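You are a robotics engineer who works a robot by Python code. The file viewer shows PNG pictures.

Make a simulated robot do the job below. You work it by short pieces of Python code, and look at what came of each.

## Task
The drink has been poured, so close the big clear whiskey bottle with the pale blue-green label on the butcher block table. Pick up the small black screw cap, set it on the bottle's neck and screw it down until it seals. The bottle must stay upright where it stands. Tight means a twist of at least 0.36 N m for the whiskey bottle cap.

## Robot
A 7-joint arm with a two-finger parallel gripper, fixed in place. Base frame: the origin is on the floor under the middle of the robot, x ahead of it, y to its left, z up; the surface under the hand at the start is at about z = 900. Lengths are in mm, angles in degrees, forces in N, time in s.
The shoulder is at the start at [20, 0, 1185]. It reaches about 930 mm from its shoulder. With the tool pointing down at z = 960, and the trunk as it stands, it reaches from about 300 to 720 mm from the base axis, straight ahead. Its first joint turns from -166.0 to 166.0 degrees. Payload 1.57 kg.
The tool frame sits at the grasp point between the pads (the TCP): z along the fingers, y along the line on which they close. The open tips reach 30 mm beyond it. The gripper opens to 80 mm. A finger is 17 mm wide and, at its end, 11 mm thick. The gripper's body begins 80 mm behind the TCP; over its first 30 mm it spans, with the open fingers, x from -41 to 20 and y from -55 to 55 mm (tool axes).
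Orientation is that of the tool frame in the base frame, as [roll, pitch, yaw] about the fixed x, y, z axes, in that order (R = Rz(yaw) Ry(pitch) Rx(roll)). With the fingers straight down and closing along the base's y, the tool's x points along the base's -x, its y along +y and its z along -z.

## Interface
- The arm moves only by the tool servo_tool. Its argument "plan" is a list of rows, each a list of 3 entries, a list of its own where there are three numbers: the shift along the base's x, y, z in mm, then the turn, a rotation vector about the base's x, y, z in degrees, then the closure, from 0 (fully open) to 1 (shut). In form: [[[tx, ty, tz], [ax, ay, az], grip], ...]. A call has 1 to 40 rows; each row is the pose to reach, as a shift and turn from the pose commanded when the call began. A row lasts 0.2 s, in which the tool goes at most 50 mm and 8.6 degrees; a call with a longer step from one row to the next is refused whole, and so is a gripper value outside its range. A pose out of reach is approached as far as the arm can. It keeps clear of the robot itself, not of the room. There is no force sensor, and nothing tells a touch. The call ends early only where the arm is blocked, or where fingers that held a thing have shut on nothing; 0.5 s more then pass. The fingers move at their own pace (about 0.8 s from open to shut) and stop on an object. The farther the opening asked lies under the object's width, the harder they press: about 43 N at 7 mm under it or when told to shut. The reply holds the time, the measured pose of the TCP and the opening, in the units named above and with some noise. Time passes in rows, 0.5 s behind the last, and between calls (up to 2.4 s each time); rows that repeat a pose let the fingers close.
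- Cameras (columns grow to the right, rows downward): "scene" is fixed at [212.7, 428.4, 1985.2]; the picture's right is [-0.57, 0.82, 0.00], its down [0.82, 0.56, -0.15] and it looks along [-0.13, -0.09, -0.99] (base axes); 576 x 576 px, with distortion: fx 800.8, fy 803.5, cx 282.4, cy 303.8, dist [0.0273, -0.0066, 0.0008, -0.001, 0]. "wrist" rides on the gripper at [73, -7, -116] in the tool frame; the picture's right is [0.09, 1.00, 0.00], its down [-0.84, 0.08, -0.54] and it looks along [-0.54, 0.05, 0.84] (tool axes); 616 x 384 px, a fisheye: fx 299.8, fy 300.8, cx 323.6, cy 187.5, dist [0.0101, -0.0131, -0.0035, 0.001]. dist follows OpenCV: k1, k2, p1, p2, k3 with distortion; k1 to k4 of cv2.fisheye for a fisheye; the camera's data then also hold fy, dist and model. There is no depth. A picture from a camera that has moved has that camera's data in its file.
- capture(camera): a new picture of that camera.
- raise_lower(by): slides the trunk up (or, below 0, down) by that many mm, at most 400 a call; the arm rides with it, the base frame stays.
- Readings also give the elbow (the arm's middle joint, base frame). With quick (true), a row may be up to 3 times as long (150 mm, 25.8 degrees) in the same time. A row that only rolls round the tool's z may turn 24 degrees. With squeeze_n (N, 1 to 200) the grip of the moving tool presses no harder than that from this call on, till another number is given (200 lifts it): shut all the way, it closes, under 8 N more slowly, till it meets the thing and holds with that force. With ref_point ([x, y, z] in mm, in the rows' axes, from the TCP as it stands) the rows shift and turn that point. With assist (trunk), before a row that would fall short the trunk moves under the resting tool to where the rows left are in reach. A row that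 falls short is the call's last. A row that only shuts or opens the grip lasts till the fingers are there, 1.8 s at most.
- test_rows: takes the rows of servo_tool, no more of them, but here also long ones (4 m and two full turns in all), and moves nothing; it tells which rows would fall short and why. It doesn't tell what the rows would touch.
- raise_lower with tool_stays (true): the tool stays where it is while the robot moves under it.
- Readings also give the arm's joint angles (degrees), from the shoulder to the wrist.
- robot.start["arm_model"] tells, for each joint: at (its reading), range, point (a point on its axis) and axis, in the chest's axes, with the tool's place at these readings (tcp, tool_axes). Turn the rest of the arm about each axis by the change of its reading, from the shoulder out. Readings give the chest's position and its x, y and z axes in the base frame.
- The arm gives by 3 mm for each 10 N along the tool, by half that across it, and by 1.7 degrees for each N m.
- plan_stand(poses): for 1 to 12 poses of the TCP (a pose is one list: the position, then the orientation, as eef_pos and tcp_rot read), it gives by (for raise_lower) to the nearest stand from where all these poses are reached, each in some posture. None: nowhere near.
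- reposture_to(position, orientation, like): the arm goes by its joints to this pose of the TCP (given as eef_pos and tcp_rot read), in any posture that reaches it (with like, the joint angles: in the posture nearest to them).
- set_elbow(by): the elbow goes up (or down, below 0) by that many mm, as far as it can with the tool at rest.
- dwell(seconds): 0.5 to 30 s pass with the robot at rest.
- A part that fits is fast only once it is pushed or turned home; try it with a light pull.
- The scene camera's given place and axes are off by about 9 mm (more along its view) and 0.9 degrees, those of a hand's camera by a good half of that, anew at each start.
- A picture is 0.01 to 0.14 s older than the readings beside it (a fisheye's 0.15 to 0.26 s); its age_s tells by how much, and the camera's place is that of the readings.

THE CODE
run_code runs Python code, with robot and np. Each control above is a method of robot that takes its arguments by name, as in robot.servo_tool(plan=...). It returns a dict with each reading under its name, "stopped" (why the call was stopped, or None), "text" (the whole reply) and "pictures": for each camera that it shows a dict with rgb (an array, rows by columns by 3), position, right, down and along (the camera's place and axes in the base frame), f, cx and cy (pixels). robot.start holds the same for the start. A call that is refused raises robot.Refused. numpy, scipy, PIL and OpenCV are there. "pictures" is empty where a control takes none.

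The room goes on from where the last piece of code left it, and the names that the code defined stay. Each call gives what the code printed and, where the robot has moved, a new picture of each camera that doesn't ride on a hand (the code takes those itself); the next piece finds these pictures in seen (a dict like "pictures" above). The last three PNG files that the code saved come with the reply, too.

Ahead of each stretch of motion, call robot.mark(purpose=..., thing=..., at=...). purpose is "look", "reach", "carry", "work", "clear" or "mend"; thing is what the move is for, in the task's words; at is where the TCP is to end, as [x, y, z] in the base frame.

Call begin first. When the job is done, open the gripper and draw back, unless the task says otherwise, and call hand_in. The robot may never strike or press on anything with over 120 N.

Request:
begin()

```text
The code runs in /workdir/runs/start0.
time: 0.0
eef_pos: [58.6, 478.3, 1401.6]
tcp_rot: [179.9, 0.0, -179.8]
grip_width: 80.1
joint angles: [-90.5, 20.6, -8.4, 55.3, 3.1, 104.2, 83.2]
elbow: [26.1, 154.4, 1511.1]
trunk travel left (down, up): [-365.0, 115.0]
chest position: [-0.3, -0.1, 1184.8]
chest axes: [[1.0, 0.0, 0.0], [0.0, 1.0, 0.0], [0.0, 0.0, 1.0]]
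at 0 s; pictures: scene
```

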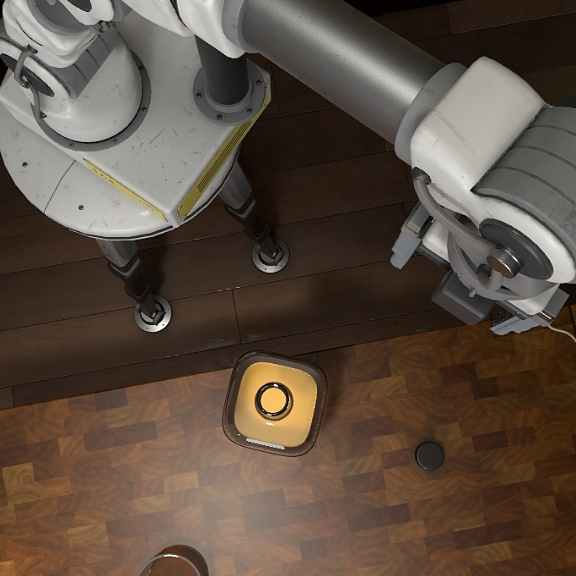

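```python
import pprint
s=robot.start
for k,v in s.items():
    if k!='pictures': print(k, v)
for k,v in s['pictures'].items():
    print(k,{a:b for a,b in v.items() if a!='rgb'})
from PIL import Image
w=robot.capture(camera='wrist')
print(w['text'])
pw=w['pictures']['wrist']
print({a:b for a,b in pw.items() if a!='rgb'})
Image.fromarray(pw['rgb']).resize((1232,768),Image.LANCZOS).save('w0.png')
ps=s['pictures']['scene']
Image.fromarray(ps['rgb']).resize((1152,1152),Image.LANCZOS).save('s0.png')
Image.fromarray(ps['rgb'][330:490,200:460]).resize((1300,800),Image.LANCZOS).save('s0c.png')
```

```text
stopped None
text time: 0.0
eef_pos: [58.6, 478.3, 1401.6]
tcp_rot: [179.9, 0.0, -179.8]
grip_width: 80.1
joint angles: [-90.5, 20.6, -8.4, 55.3, 3.1, 104.2, 83.2]
elbow: [26.1, 154.4, 1511.1]
trunk travel left (down, up): [-365.0, 115.0]
chest position: [-0.3, -0.1, 1184.8]
chest axes: [[1.0, 0.0, 0.0], [0.0, 1.0, 0.0], [0.0, 0.0, 1.0]]
time 0.0
eef_pos [58.6, 478.3, 1401.6]
tcp_rot [179.9, 0.0, -179.8]
grip_width 80.1
joint angles [-90.5, 20.6, -8.4, 55.3, 3.1, 104.2, 83.2]
elbow [26.1, 154.4, 1511.1]
trunk travel left (down, up) [-365.0, 115.0]
chest position [-0.3, -0.1, 1184.8]
chest axes [[1.0, 0.0, 0.0], [0.0, 1.0, 0.0], [0.0, 0.0, 1.0]]
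arm_model {'at': [-90.53, 20.58, -8.43, 55.29, 3.06, 104.2, 83.23], 'range': [[-164.0, 164.0], [-84.0, 118.0], [-147.0, 147.0], [2.0, 147.0], [-164.0, 164.0], [-115.0, 115.0], [-172.0, 172.0]], 'point': [[20.0, 0.0, -140.0], [20.0, 0.0, 0.0], [19.6, 38.0, 101.1], [23.5, 158.2, 325.1], [32.9, 254.8, 385.1], [58.7, 477.3, 442.3], [58.7, 477.5, 372.3]], 'axis': [[0.0, 0.0, -1.0], [-1.0, -0.0093, 0.0], [-0.0033, 0.3515, 0.9362], [-0.9904, 0.128, -0.0515], [0.1115, 0.9625, 0.2473], [-0.9934, 0.1151, 0.0002], [0.0001, 0.0021, -1.0]], 'slides': [False, False, False, False, False, False, False], 'tcp': [58.7, 477.8, 217.3], 'tool_axes': [[-1.0, -0.0027, -0.0001], [-0.0027, 1.0, 0.0021], [0.0001, 0.0021, -1.0]]}
scene {'position': array([ 212.7,  428.4, 1985.2]), 'right': array([-0.5655,  0.8247,  0.    ]), 'down': array([ 0.8152,  0.559 , -0.1518]), 'along': array([-0.1252, -0.0858, -0.9884]), 'f': 800.8, 'cx': 282.4, 'cy': 303.8, 'fy': 803.5, 'dist': array([ 0.0273, -0.0066,  0.0008, -0.001 ,  0.    ]), 'model': 'radial', 'age_s': 0.082}
wrist {'position': array([ -13.5,  472.5, 1517.5]), 'right': array([-0.0947,  0.9955, -0.    ]), 'down': array([0.8368, 0.0797, 0.5416]), 'along': array([ 0.5392,  0.0513, -0.8406]), 'f': 299.8, 'cx': 323.6, 'cy': 187.5, 'fy': 300.8, 'dist': array([ 0.0101, -0.0131, -0.0035,  0.001 ]), 'model': 'fisheye', 'age_s': 0.163}
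taken
{'position': array([ -13.5,  472.5, 1517.5]), 'right': array([-0.0947,  0.9955, -0.    ]), 'down': array([0.8368, 0.0797, 0.5416]), 'along': array([ 0.5392,  0.0513, -0.8406]), 'f': 299.8, 'cx': 323.6, 'cy': 187.5, 'fy': 300.8, 'dist': array([ 0.0101, -0.0131, -0.0035,  0.001 ]), 'model': 'fisheye', 'age_s': 0.163}
at 0 s; pictures: w0.png, s0.png, s0c.png
```

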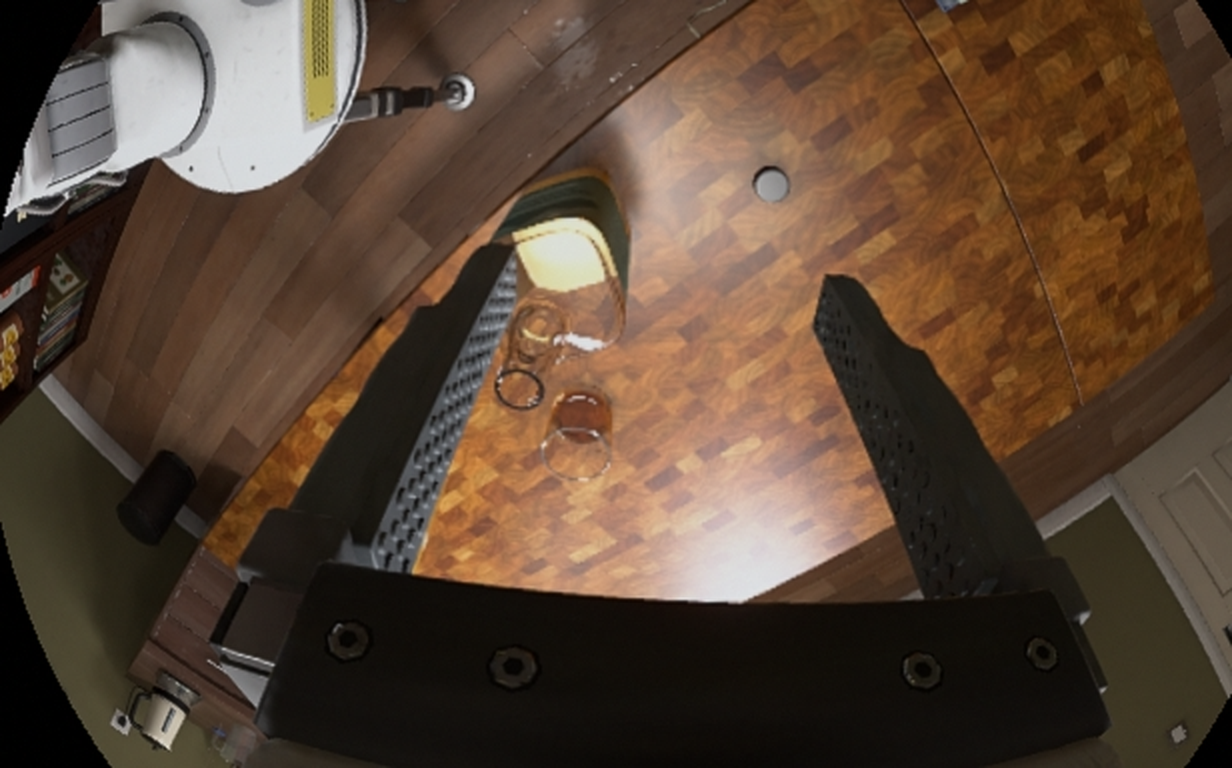

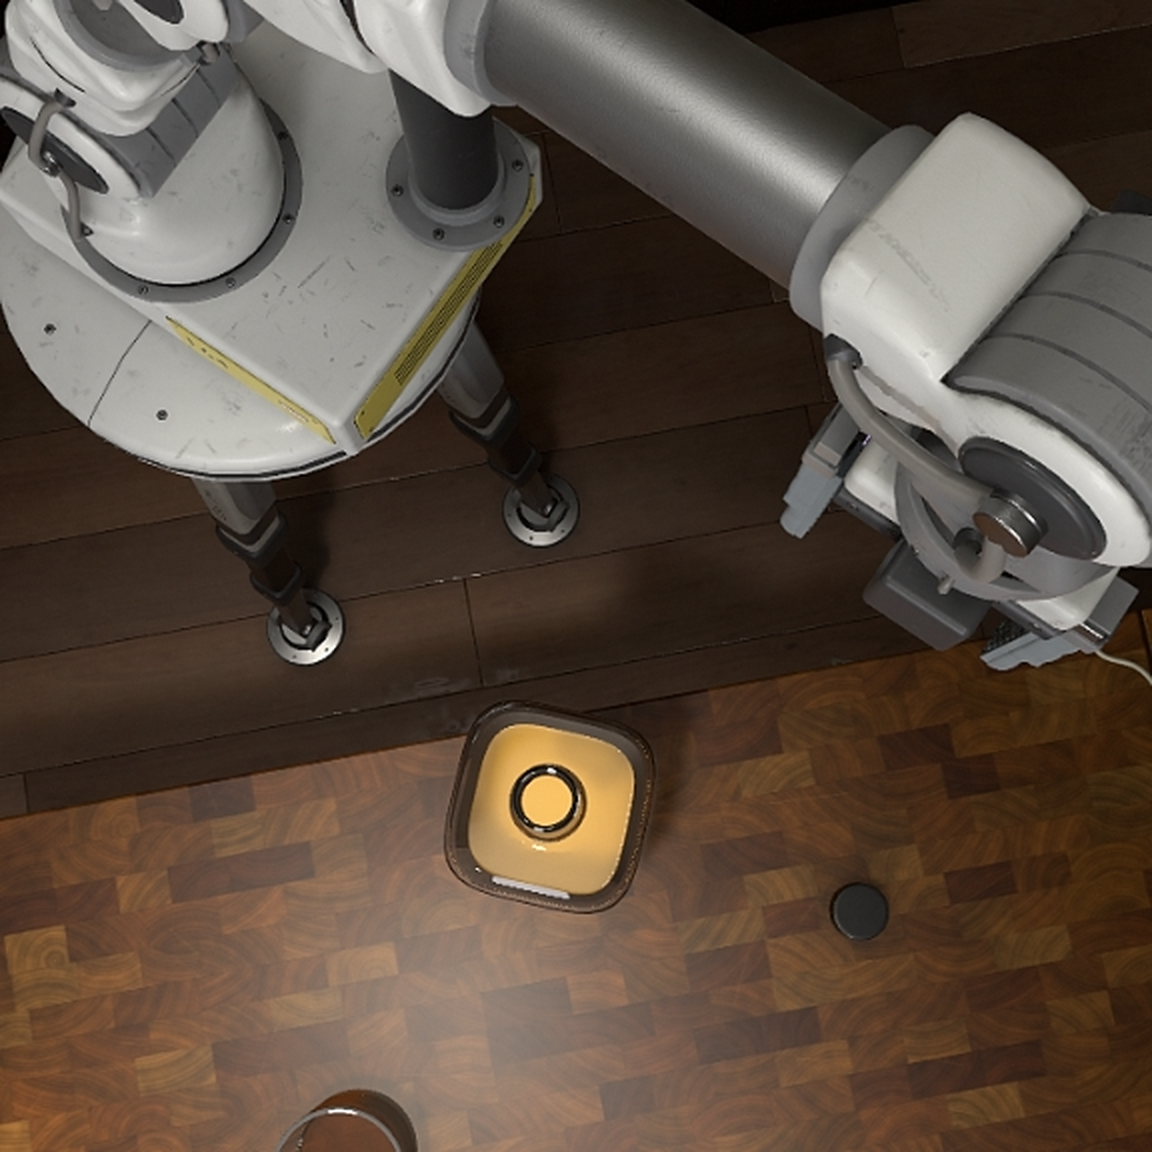

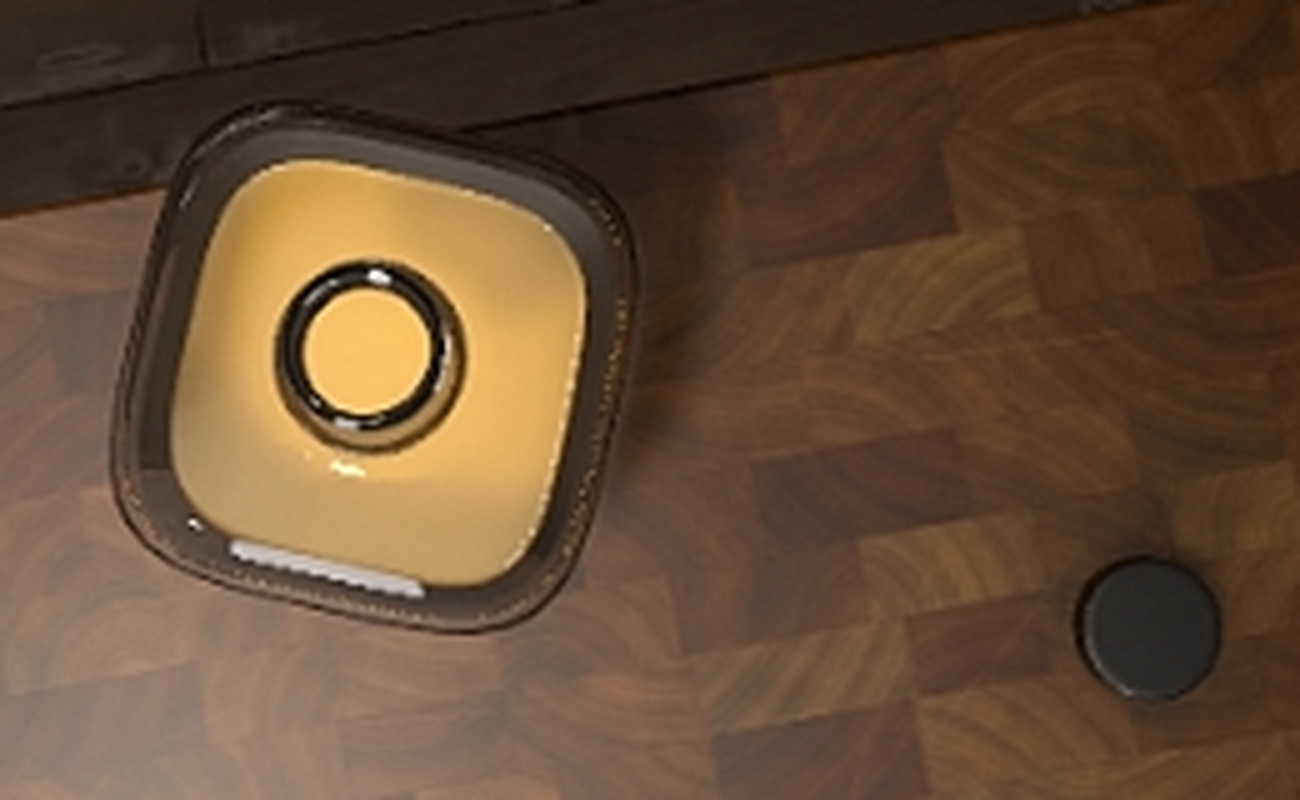

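```python
import cv2
from scipy.spatial.transform import Rotation as Rot
def K(p): return np.array([[p['f'],0,p['cx']],[0,p['fy'],p['cy']],[0,0,1.]])
def Rc(p): return np.stack([p['right'],p['down'],p['along']],1)
def ray(p,uv):
    uv=np.array(uv,float).reshape(-1,1,2)
    if p['model']=='fisheye': n=cv2.fisheye.undistortPoints(uv,K(p),np.array(p['dist'],float))
    else: n=cv2.undistortPoints(uv,K(p),np.array(p['dist'],float))
    n=n.reshape(-1,2); d=np.c_[n,np.ones(len(n))]@Rc(p).T
    return (d/np.linalg.norm(d,axis=1,keepdims=True)).squeeze()
def proj(p,X):
    X=np.array(X,float).reshape(-1,3); c=(X-p['position'])@Rc(p)
    if p['model']=='fisheye':
        r=np.hypot(c[:,0],c[:,1]); th=np.arctan2(r,c[:,2]); k=p['dist']
        td=th*(1+k[0]*th**2+k[1]*th**4+k[2]*th**6+k[3]*th**8)
        return np.c_[p['f']*td*c[:,0]/r+p['cx'],p['fy']*td*c[:,1]/r+p['cy']].squeeze()
    uv,_=cv2.projectPoints(c,np.zeros(3),np.zeros(3),K(p),np.array(p['dist'],float))
    return uv.squeeze()
def onz(p,uv,z):
    d=ray(p,uv); d=d.reshape(-1,3); return (p['position']+d*((z-p['position'][2])/d[:,2:3])).squeeze()
def tri(obs):
    A=np.zeros((3,3));b=np.zeros(3)
    for p,uv in obs:
        d=ray(p,uv);M=np.eye(3)-np.outer(d,d);A+=M;b+=M@p['position']
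    X=np.linalg.solve(A,b)
    return X,[np.linalg.norm(np.cross(X-p['position'],ray(p,uv))) for p,uv in obs]
def crop(p,c,h,name,s=8):
    x0=int(c[0]-h);y0=int(c[1]-h)
    im=Image.fromarray(p['rgb']).crop((x0,y0,x0+2*h,y0+2*h)).resize((2*h*s,2*h*s),Image.BICUBIC)
    im.save(name); print(name,'origin',x0,y0,'scale',s)
print('cap',tri([(ps,(429.7,455.2)),(pw,(385.6,91.8))]))
print('mouth',tri([(ps,(272.6,399.4)),(pw,(259.2,194))]))
print('glass',onz(pw,(290,207),900))
crop(pw,(275,150),70,'a.png',7)
crop(pw,(385,92),20,'b.png',16)
```

```text
cap (array([131.18584582, 613.86398923, 902.31917618]), [np.float64(3.629115327153108), np.float64(3.629115327153238)])
mouth (array([ 197.12049163,  409.19801631, 1214.63072079]), [np.float64(3.4051106988547177), np.float64(3.4051106988546564)])
glass [449.96335125 429.80143861 900.        ]
a.png origin 205 80 scale 7
b.png origin 365 72 scale 16
at 0 s; pictures: a.png, b.png
```

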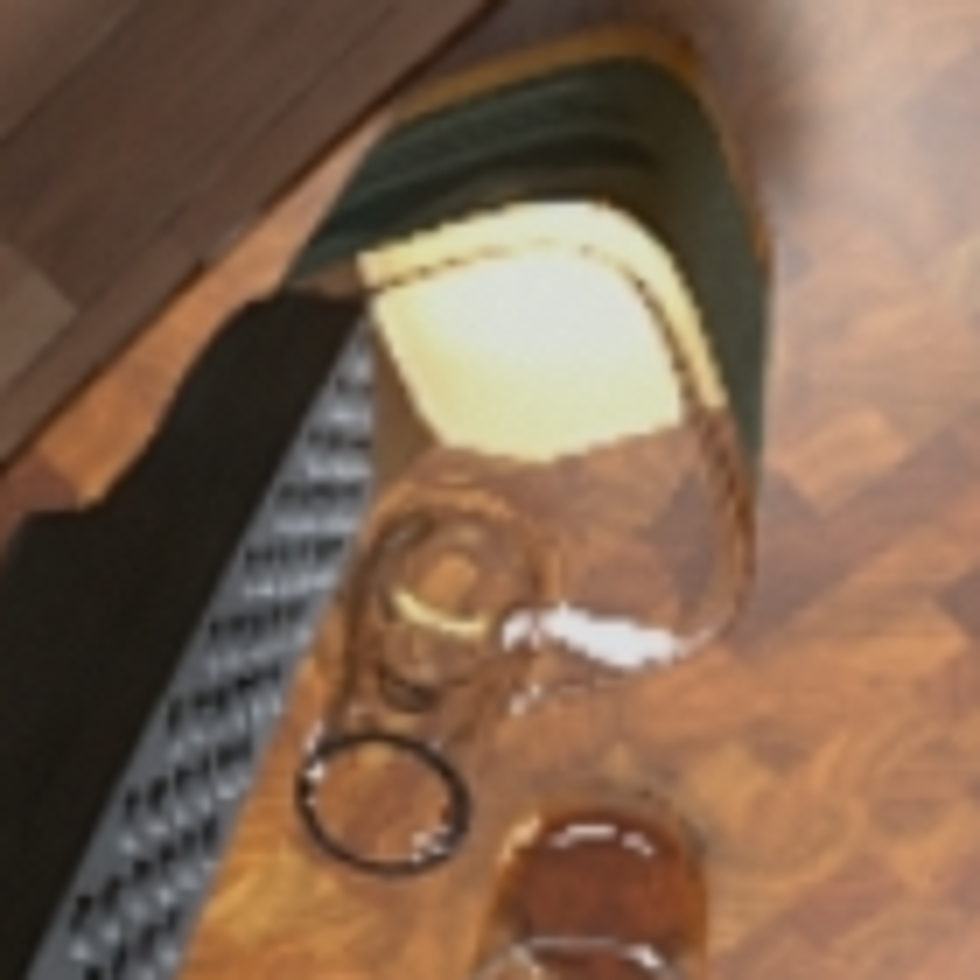

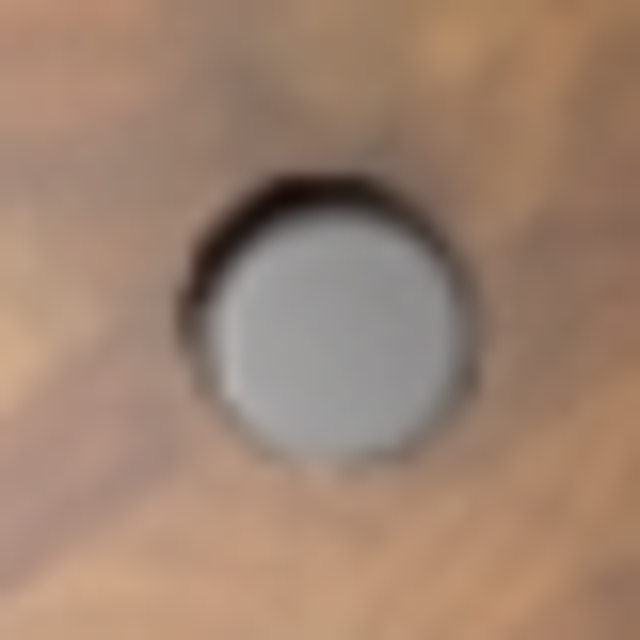

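```python
def Rtool(rpy): return Rot.from_euler('xyz',rpy,degrees=True).as_matrix()
P0=np.array(s['eef_pos']);R0=Rtool(s['tcp_rot'])
camT=R0.T@(pw['position']-P0); camR=R0.T@Rc(pw)
print(camT,camR)
def camat(P,R):
    p=dict(pw); p['position']=P+R@camT; M=R@camR; p['right'],p['down'],p['along']=M.T; return p
def Rz(a): return Rot.from_euler('z',a,degrees=True).as_matrix()
pre=np.array([131,614,1010.])
for f in (0.2,0.3,0.4,0.5,0.6,1):
    P=P0+(pre-P0)*f; p=camat(P,Rz(140*f)@R0)
    print(f,P.round(),proj(p,[197,409,1215]).round(),proj(p,[131,614,912]).round())
t=robot.test_rows(plan=[[list(pre-P0),[0,0,140],0.2],[list(pre-P0+[0,0,-80]),[0,0,140],0.2]])
print(t['text'])
print(robot.plan_stand(poses=[[131,614,930,180,0,-40],[197,409,1240,180,0,44],[197,409,1240,180,0,180]])['text'])
# noise in the readings and pictures
for i in range(3):
    c=robot.capture(camera='wrist'); print({k:v for k,v in c.items() if k!='pictures'}, c['pictures']['wrist']['position'], c['pictures']['wrist']['along'], np.abs(c['pictures']['wrist']['rgb'].astype(float)-pw['rgb']).mean())
```

```text
[  72.11980652   -5.34599669 -115.90950706] [[ 0.09122448 -0.83707311 -0.53937579]
 [ 0.99582298  0.07772369  0.04795033]
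 [ 0.00173804 -0.54146517  0.84068497]]
0.2 [  73.  505. 1323.] [164. 168.] [355. 115.]
0.3 [  80.  519. 1284.] [117. 135.] [339. 120.]
0.4 [  88.  533. 1245.] [72. 82.] [323. 121.]
0.5 [  95.  546. 1206.] [37.  2.] [310. 119.]
0.6 [ 102.  560. 1167.] [  35. -114.] [301. 115.]
1 [ 131.  614. 1010.] [985.  12.] [322. 113.]
every row is in reach
by: 0.0
{'stopped': None, 'text': 'taken', 'taken': ''} [ -13.5  472.5 1517.5] [ 0.5392  0.0513 -0.8406] 5.382739222582972
{'stopped': None, 'text': 'taken', 'taken': ''} [ -13.5  472.5 1517.5] [ 0.5392  0.0513 -0.8406] 3.8366942302489178
{'stopped': None, 'text': 'taken', 'taken': ''} [ -13.5  472.5 1517.5] [ 0.5392  0.0513 -0.8406] 6.202411954365079
at 0 s; pictures: scene
```

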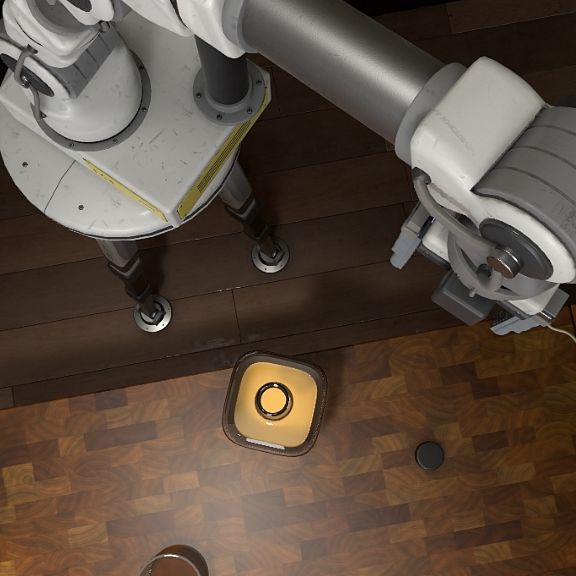

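```python
def snap(cam='wrist',n=6):
    ims=[robot.capture(camera=cam)['pictures'][cam] for i in range(n)]
    p=dict(ims[-1]); p['rgbf']=np.mean([i['rgb'].astype(float) for i in ims],0); p['rgb']=p['rgbf'].round().astype(np.uint8); return p
V=[snap()]; RD=[s]; S0=snap('scene')
cmd={'P':P0.copy(),'th':0.0,'g':0.0}
def ease(n,a=0.25):
    t=(np.arange(n)+0.5)/n; v=np.minimum(1,np.minimum(t,1-t)/a); c=np.cumsum(v); return c/c[-1]
def send(rows,**kw):
    # rows: absolute (P, th, g)
    plan=[[[float(x) for x in (np.array(P)-cmd['P'])],[0,0,float(th-cmd['th'])],float(g)] for P,th,g in rows]
    r=robot.servo_tool(plan=plan,**kw)
    cmd['P']=np.array(rows[-1][0],float);cmd['th']=rows[-1][1];cmd['g']=rows[-1][2]
    print(r['text']); return r
def line(P,th,g,n,a=0.25):
    P=np.array(P,float)
    return [(cmd['P']+(P-cmd['P'])*f,cmd['th']+(th-cmd['th'])*f,g) for f in ease(n,a)]
def show(p,name,s=2): Image.fromarray(p['rgb']).resize((p['rgb'].shape[1]*s,p['rgb'].shape[0]*s),Image.LANCZOS).save(name)
robot.mark(purpose='reach',thing='small black screw cap',at=[131,614,932])
r=send(line(P0+(pre-P0)*0.4,50,0,8))
V.append(snap());RD.append(r)
show(V[-1],'w1.png'); print({a:b for a,b in V[-1].items() if a[:3]!='rgb'})
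```

```text
time: 2.1
eef_pos: [87.9, 531.0, 1245.8]
tcp_rot: [-179.9, -0.1, -129.7]
grip_width: 80.1
joint angles: [-82.4, 27.3, 0.5, 71.6, -0.3, 81.2, 32.6]
elbow: [44.9, 194.3, 1490.1]
joints allow a turn about the tool's z of: [150.0, -220.0]
trunk travel left (down, up): [-365.0, 115.0]
chest position: [-0.4, -0.1, 1184.8]
chest axes: [[1.0, 0.0, 0.0001], [0.0, 1.0, 0.0], [-0.0001, 0.0, 1.0]]
{'position': array([  45.7,  471.6, 1361.4]), 'right': array([-0.8238,  0.5671, -0.0018]), 'down': array([0.4757, 0.6926, 0.5422]), 'along': array([ 0.3087,  0.4458, -0.8403]), 'f': 299.8, 'cx': 323.6, 'cy': 187.5, 'fy': 300.8, 'dist': array([ 0.0101, -0.0131, -0.0035,  0.001 ]), 'model': 'fisheye', 'age_s': 0.155}
at 2 s; pictures: scene, w1.png
```

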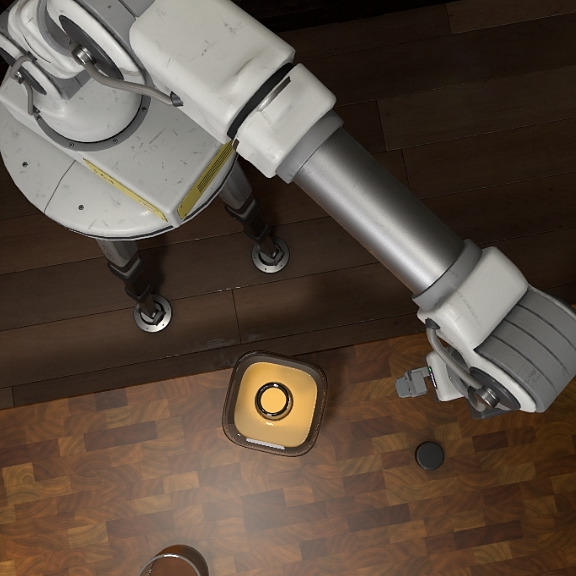

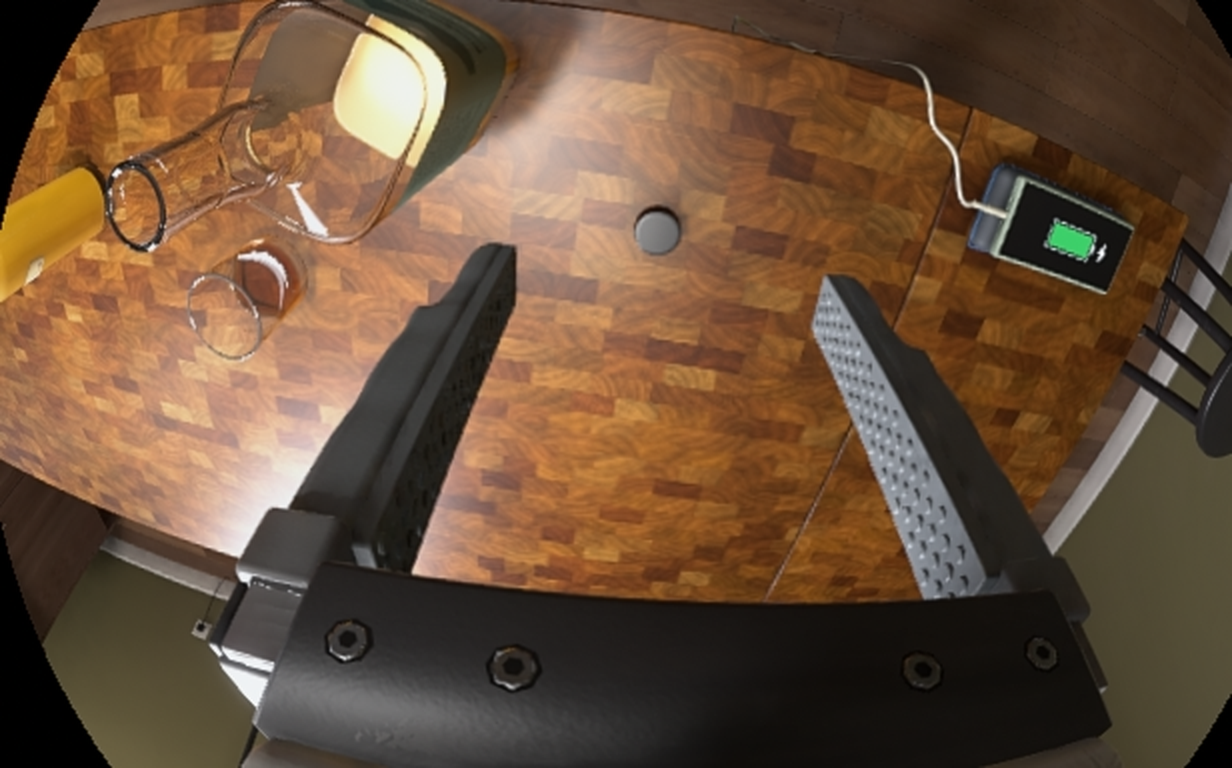

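```python
print('cap',tri([(V[0],(385.5,92.6)),(V[1],(328.0,115.5))]))
print('mouth',tri([(V[0],(259.3,194.3)),(V[1],(67.7,102))]))
for p,r in zip(V,RD):
    R=Rtool(r['tcp_rot']); print(R.T@(p['position']-r['eef_pos']))
print(cmd)
crop(V[1],(90,95),50,'a.png',10)
for y in (-40,40):
    for x in (8.5,-8.5):
        print(x,y,(proj(V[0],P0+R0@[x,y,30])+0.5)*2)
```

```text
cap (array([151.36137648, 636.78808467, 808.54685782]), [np.float64(4.114570579179379), np.float64(4.114570579179349)])
mouth (array([ 178.2979511 ,  414.56944187, 1238.50556539]), [np.float64(4.066395718653522), np.float64(4.0663957186535615)])
[  72.11980652   -5.34599669 -115.90950706]
[  72.85998476   -5.67567712 -115.46328122]
{'P': array([  87.56,  532.58, 1244.96]), 'th': np.float64(50.0), 'g': 0}
a.png origin 40 45 scale 10
8.5 -40 [498.29615245 269.20652823]
-8.5 -40 [499.891997   325.17024466]
8.5 40 [793.6535922  294.10336088]
-8.5 40 [781.48950239 347.9014568 ]
at 2 s; pictures: a.png
```

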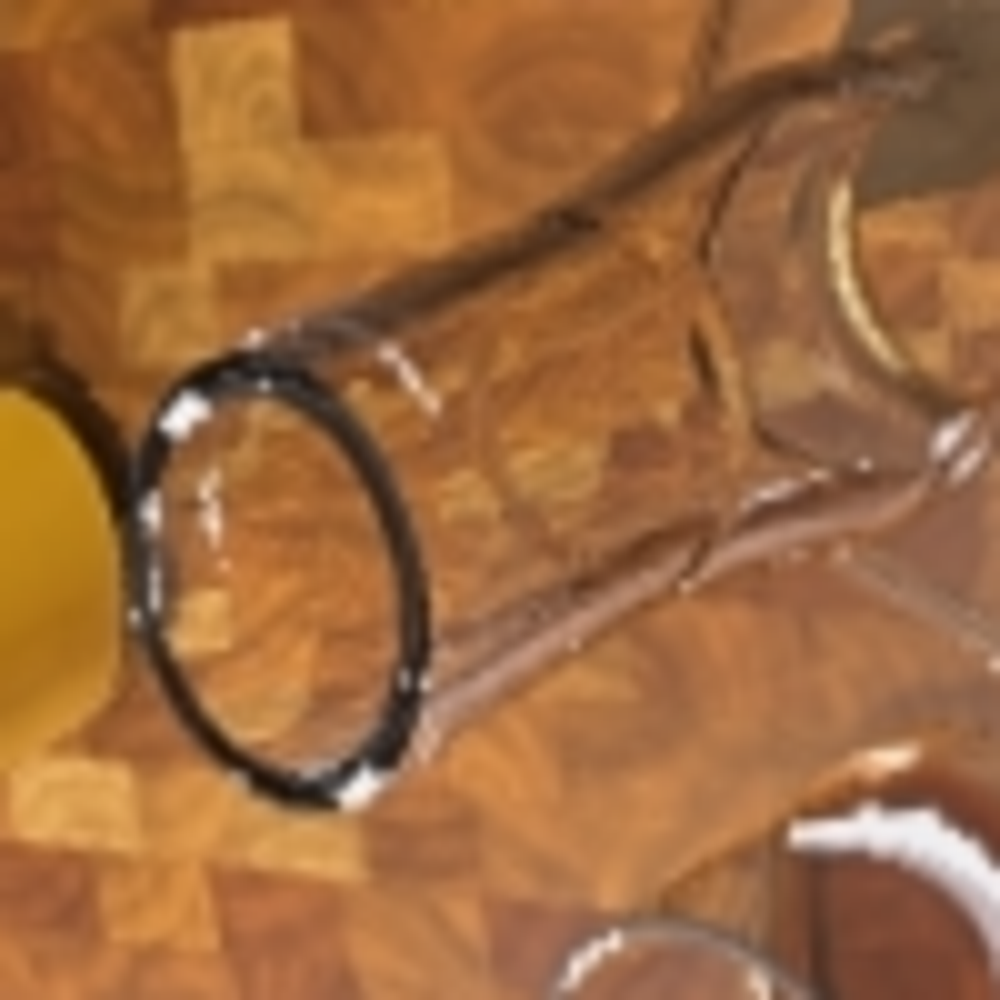

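```python
from scipy.optimize import least_squares
from scipy import ndimage as ndi
def adj(p,x):
    q=dict(p); M=Rc(p); u,_,vt=np.linalg.svd(M); M=u@vt
    q['position']=p['position']+M@x[:3]; M2=M@Rot.from_rotvec(np.radians(x[3:6])).as_matrix()
    q['right'],q['down'],q['along']=M2.T; return q
def ortho(p,z,xr=(-200,600),yr=(200,1000),res=1.0,mask=None):
    xs=np.arange(xr[0],xr[1],res);ys=np.arange(yr[0],yr[1],res)
    X,Y=np.meshgrid(xs,ys); W=np.c_[X.ravel(),Y.ravel(),np.full(X.size,z)]
    uv=proj(p,W).reshape(X.shape+(2,)).astype(np.float32)
    im=cv2.remap(p['rgbf'].astype(np.float32),uv[...,0],uv[...,1],cv2.INTER_CUBIC)
    m=np.ones(p['rgb'].shape[:2],np.float32) if mask is None else mask.astype(np.float32)
    m=cv2.remap(m,uv[...,0],uv[...,1],cv2.INTER_LINEAR)>0.99
    return im,m
def woodmask(p):
    f=cv2.GaussianBlur(p['rgbf'].astype(np.float32),(0,0),0.8)
    m=(f[...,0]>f[...,2]*1.15)&(f[...,0]>f[...,1]*1.1)&(f[...,0]>55)
    m[:2]=0;m[-2:]=0;m[:,:2]=0;m[:,-2:]=0
    return ndi.binary_erosion(m,iterations=2)
o=[ortho(p,900,mask=woodmask(p)) for p in [S0]+V]
Image.fromarray(np.hstack([np.clip(a*m[...,None],0,255).astype(np.uint8) for a,m in o])).save('o.png')
```

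```text
at 2 s; pictures: none, as the robot has not moved
```

View /workdir/runs/start0/o.png

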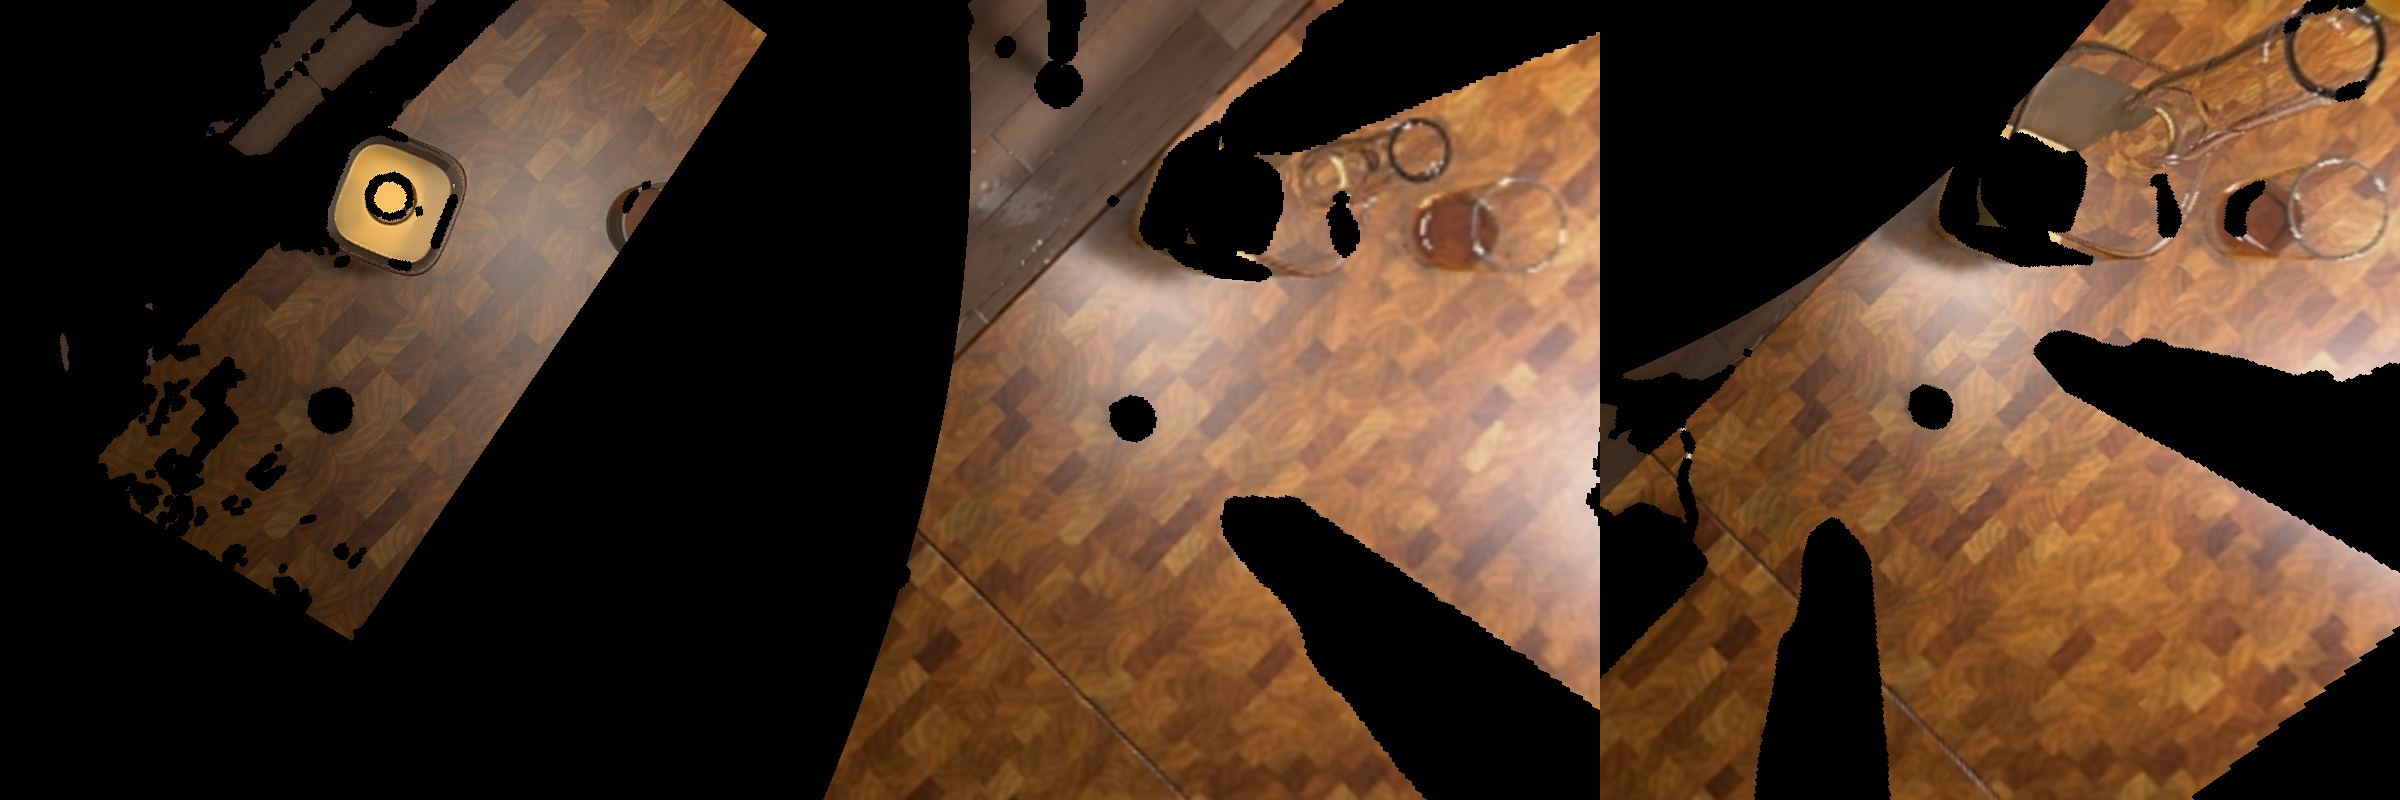

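```python
XR=(-200,600);YR=(200,1000)
def feat(im,m):
    g=np.log(np.clip(im.mean(2),5,255)); mf=m.astype(np.float32)
    lo=cv2.GaussianBlur(g*mf,(0,0),12)/(cv2.GaussianBlur(mf,(0,0),12)+1e-6)
    return cv2.GaussianBlur(((g-lo)*mf).astype(np.float32),(0,0),1.2)
def match(oa,ob,h=24,sr=22,step=24,thr=0.75):
    (fa,ma),(fb,mb)=oa,ob; out=[]
    for y in range(h+sr,fa.shape[0]-h-sr,step):
        for x in range(h+sr,fa.shape[1]-h-sr,step):
            if (x+XR[0])+(y+YR[0])<560: continue
            if not ma[y-h:y+h+1,x-h:x+h+1].all() or not mb[y,x]: continue
            c=cv2.matchTemplate(fb[y-h-sr:y+h+sr+1,x-h-sr:x+h+sr+1],fa[y-h:y+h+1,x-h:x+h+1],cv2.TM_CCOEFF_NORMED)
            j,i=np.unravel_index(c.argmax(),c.shape)
            if c[j,i]<thr or min(i,j)==0 or max(i,j)>=2*sr: continue
            y2,x2=y+j-sr,x+i-sr
            if not mb[y2-h:y2+h+1,x2-h:x2+h+1].all(): continue
            g=np.array([c[j,i+1]-c[j,i-1],c[j+1,i]-c[j-1,i]])/2
            hxy=(c[j+1,i+1]+c[j-1,i-1]-c[j+1,i-1]-c[j-1,i+1])/4
            H=np.array([[c[j,i+1]+c[j,i-1]-2*c[j,i],hxy],[hxy,c[j+1,i]+c[j-1,i]-2*c[j,i]]])
            d=-np.linalg.solve(H,g)
            if np.abs(d).max()>1: continue
            out.append([x+XR[0],y+YR[0],x2+d[0]+XR[0],y2+d[1]+YR[0]])
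    return np.array(out).reshape(-1,4)
X0=np.zeros(13);X0[12]=900
def cams(x): return [adj(S0,x[6:12])]+[adj(p,x[:6]) for p in V]
def getmatches(x,sr=22,pairs=None):
    C=cams(x);z=x[12];O=[]
    for p in C:
        im,m=ortho(p,z,mask=woodmask(p));O.append((feat(im,m),m))
    M=[]
    for a in range(len(C)):
        for b in range(a+1,len(C)):
            m=match(O[a],O[b],sr=sr)
            if len(m)>3:
                M.append((a,b,proj(C[a],np.c_[m[:,:2],np.full(len(m),z)]),proj(C[b],np.c_[m[:,2:],np.full(len(m),z)])))
    print([(a,b,len(u)) for a,b,u,v in M]); return M
def resid(x,M,pr=True):
    C=cams(x);r=[]
    for a,b,ua,ub in M:
        r.append(((onz(C[a],ua,x[12])-onz(C[b],ub,x[12]))[:,:2]).ravel()/1.0)
    if pr: r+= [x[:3]/4,x[3:6]/0.5,x[6:9]/9,x[9:12]/0.9,[(x[12]-900)/10]]
    return np.concatenate(r)
x=X0.copy()
for it in range(2):
    M=getmatches(x,sr=22 if it==0 else 6)
    sol=least_squares(resid,x,args=(M,),loss='soft_l1');x=sol.x
    print(x.round(2),np.sqrt(np.mean(resid(x,M,False)**2)))
print(np.sqrt(np.diag(np.linalg.inv(sol.jac.T@sol.jac))).round(2))
C=cams(x)
print('cap',tri([(C[0],(429.9,455.3)),(C[1],(385.5,92.6)),(C[2],(328.0,115.5))]))
print('mouth',tri([(C[0],(272.6,399.4)),(C[1],(259.3,194.3)),(C[2],(67.7,102))]))
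for y in (-40,40):
    for xx in (8.5,-8.5):
        print(xx,y,(proj(C[1],P0+R0@[xx,y,30])+0.5)*2)
```

```text
[(0, 1, 53), (0, 2, 46), (1, 2, 199)]
[-8.2300e+00  6.2500e+00  3.2100e+00 -4.5000e-01 -9.0000e-02  1.0000e-01
 -8.2000e-01  3.1000e+00  1.4700e+00 -1.9000e-01 -2.2000e-01 -7.0000e-02
  9.0447e+02] 1.1402655152217624
[(0, 1, 52), (0, 2, 44), (1, 2, 204)]
[-8.2200e+00  6.4700e+00  3.0300e+00 -4.4000e-01 -1.0000e-01  1.2000e-01
 -5.9600e+00  3.0500e+00  2.1100e+00 -2.0000e-01  4.0000e-02 -1.3000e-01
  9.0465e+02] 0.34773219339861305
[0.59 2.67 4.03 0.04 0.25 0.37 5.4  7.15 5.06 0.38 0.28 0.44 4.92]
cap (array([141.26502574, 606.21076131, 919.56121491]), [np.float64(0.5681632310209921), np.float64(0.2894715515179972), np.float64(0.6666540481471791)])
mouth (array([ 204.08978953,  405.3587788 , 1222.58638804]), [np.float64(0.4644661851668179), np.float64(0.5036473916645013), np.float64(0.14561482496624567)])
8.5 -40 [527.21689402 237.86042344]
-8.5 -40 [527.32693255 296.06239265]
8.5 40 [825.67422528 264.80291594]
-8.5 40 [812.56146982 319.8832356 ]
at 2 s; pictures: none, as the robot has not moved
```

```python
np.set_printoptions(suppress=True,linewidth=160)
r=send(line([140,607,1005],140,0.25,14,a=0.2))
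V.append(snap());RD.append(r)
show(V[-1],'w2.png'); print({a:b for a,b in V[-1].items() if a[:3]!='rgb'})
```

```text
time: 5.4
eef_pos: [140.0, 605.8, 1007.4]
tcp_rot: [179.8, 0.0, -39.8]
grip_width: 60.0
joint angles: [-70.1, 54.0, 16.2, 67.4, -15.0, 60.7, -52.9]
elbow: [115.0, 294.9, 1372.6]
joints allow a turn about the tool's z of: [250.0, -140.0]
trunk travel left (down, up): [-365.0, 115.0]
chest position: [-0.3, -0.1, 1185.2]
chest axes: [[1.0, 0.0, 0.0], [0.0, 1.0, 0.0], [0.0, 0.0, 1.0]]
{'position': array([ 200.5,  566.7, 1122.4]), 'right': array([-0.5667, -0.8238,  0.0022]), 'down': array([-0.6919,  0.4774,  0.5416]), 'along': array([-0.4472,  0.3054, -0.8407]), 'f': 299.8, 'cx': 323.6, 'cy': 187.5, 'fy': 300.8, 'dist': array([ 0.0101, -0.0131, -0.0035,  0.001 ]), 'model': 'fisheye', 'age_s': 0.185}
at 5 s; pictures: scene, w2.png
```

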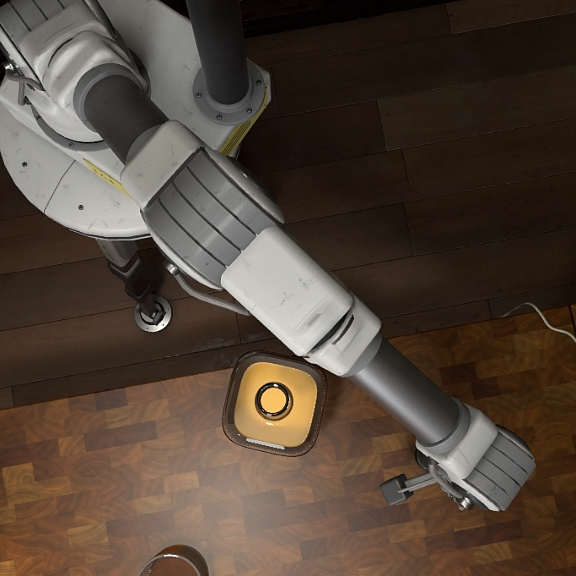

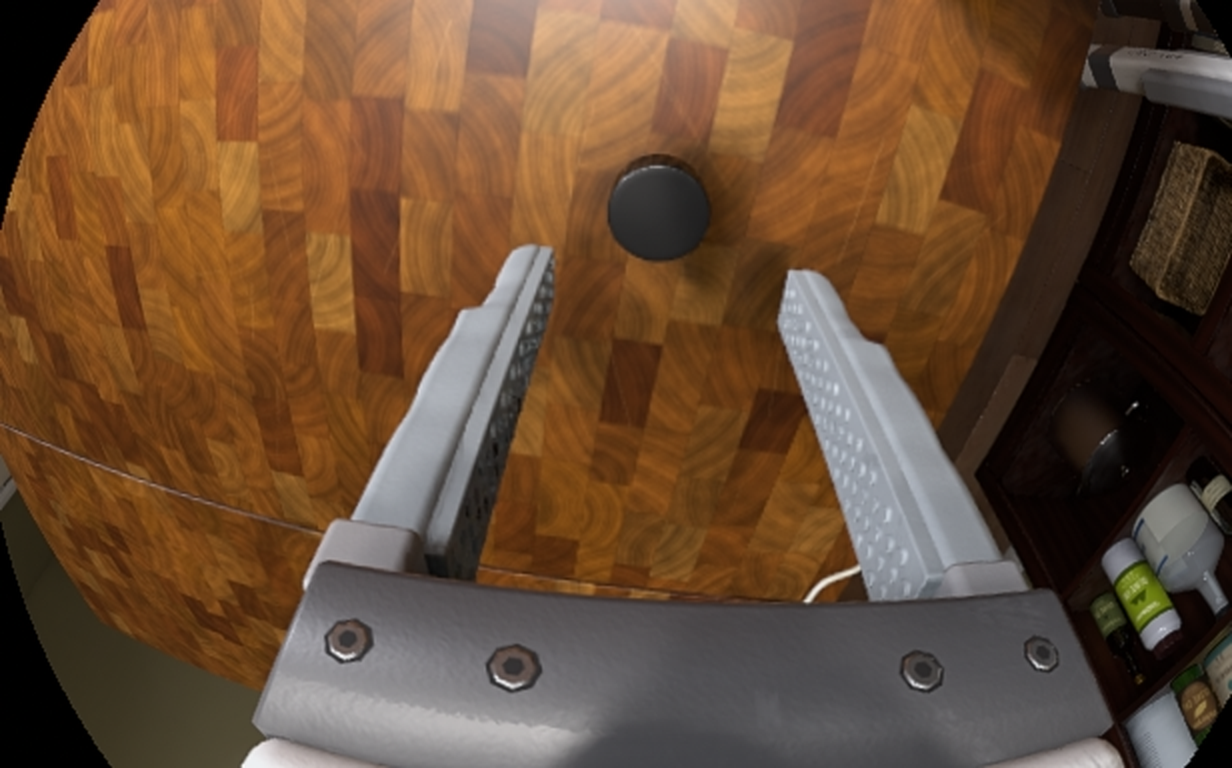

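```python
for it in range(2):
    M=getmatches(x,sr=14 if it==0 else 6)
    sol=least_squares(resid,x,args=(M,),loss='soft_l1');x=sol.x
    print(x.round(2),np.sqrt(np.mean(resid(x,M,False)**2)))
print(np.sqrt(np.diag(np.linalg.inv(sol.jac.T@sol.jac))).round(2))
C=cams(x)
print('cap',tri([(C[0],(429.9,455.3)),(C[1],(385.5,92.6)),(C[2],(328.0,115.5)),(C[3],(329.0,105.7))]))
print('mouth',tri([(C[0],(272.6,399.4)),(C[1],(259.3,194.3)),(C[2],(67.7,102))]))
for p,q,r in zip(V,C[1:],RD):
    R=Rtool(r['tcp_rot']); print(R.T@(p['position']-r['eef_pos']),R.T@(q['position']-r['eef_pos']))
am=s['arm_model']
def fk(r):
    q=np.array(r['joint angles']);pts=np.array(am['point']+[am['tcp']]);ax=np.array(am['axis']);T=np.array(am['tool_axes'])
    for i in range(7):
        Rm=Rot.from_rotvec(ax[i]/np.linalg.norm(ax[i])*np.radians(q[i]-am['at'][i])).as_matrix()
        pts[i+1:]=(pts[i+1:]-pts[i])@Rm.T+pts[i];ax[i+1:]=ax[i+1:]@Rm.T;T=T@Rm.T
    return pts+r['chest position'],T
pts,T=fk(RD[-1]);print(pts.round(1),T.round(4))
crop(V[-1],(329,104),35,'a.png',14)
im=Image.fromarray(V[-1]['rgb'][105:185,220:440]).resize((1320,480),Image.BICUBIC)
im2=Image.fromarray(V[1]['rgb'][105:185,220:440]).resize((1320,480),Image.BICUBIC)
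Image.fromarray(np.vstack([np.array(im),np.array(im2)])).save('b.png')
```

```text
[(0, 1, 57), (0, 2, 47), (0, 3, 16), (1, 2, 212), (1, 3, 91), (2, 3, 131)]
[ -7.21   7.89   7.08  -0.23   0.54  -1.05   0.28   5.34   1.61  -0.34  -0.35  -1.4  898.7 ] 0.6329410485260971
[(0, 1, 54), (0, 2, 49), (0, 3, 15), (1, 2, 207), (1, 3, 87), (2, 3, 129)]
[ -7.51   7.89   7.09  -0.24   0.59  -1.09   1.5    7.65   0.67  -0.23  -0.43  -1.48 898.62] 0.4776867420615588
[0.29 3.23 4.94 0.02 0.06 0.07 4.46 7.96 5.95 0.42 0.23 0.11 5.88]
cap (array([139.53326136, 610.66086141, 913.62341284]), [np.float64(0.46499211239380334), np.float64(0.4460804804447463), np.float64(0.7363285313780763), np.float64(0.5630271590122893)])
mouth (array([ 206.76822181,  411.35772845, 1220.34553246]), [np.float64(0.6916621793484763), np.float64(0.5614341742477071), np.float64(0.4483251698218417)])
[  72.11980652   -5.34599669 -115.90950706] [  61.00538994  -11.86738146 -114.23961588]
[  72.85998476   -5.67567712 -115.46328122] [  61.75056938  -12.20987833 -113.81029722]
[  71.50944243   -8.28527321 -115.0296218 ] [  60.39105828  -14.7983192  -113.35360936]
[[  19.7   -0.1 1045.2]
 [  19.7   -0.1 1185.2]
 [  49.4   82.1 1248.7]
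 [ 116.4  295.1 1370.2]
 [ 130.5  405.6 1345.5]
 [ 140.   606.7 1231.9]
 [ 139.9  606.7 1161.9]
 [ 139.9  606.3 1006.9]] [[ 0.7681 -0.6403  0.0011]
 [-0.6403 -0.7681  0.0019]
 [-0.0003 -0.0021 -1.    ]]
a.png origin 294 69 scale 14
at 5 s; pictures: a.png, b.png
```

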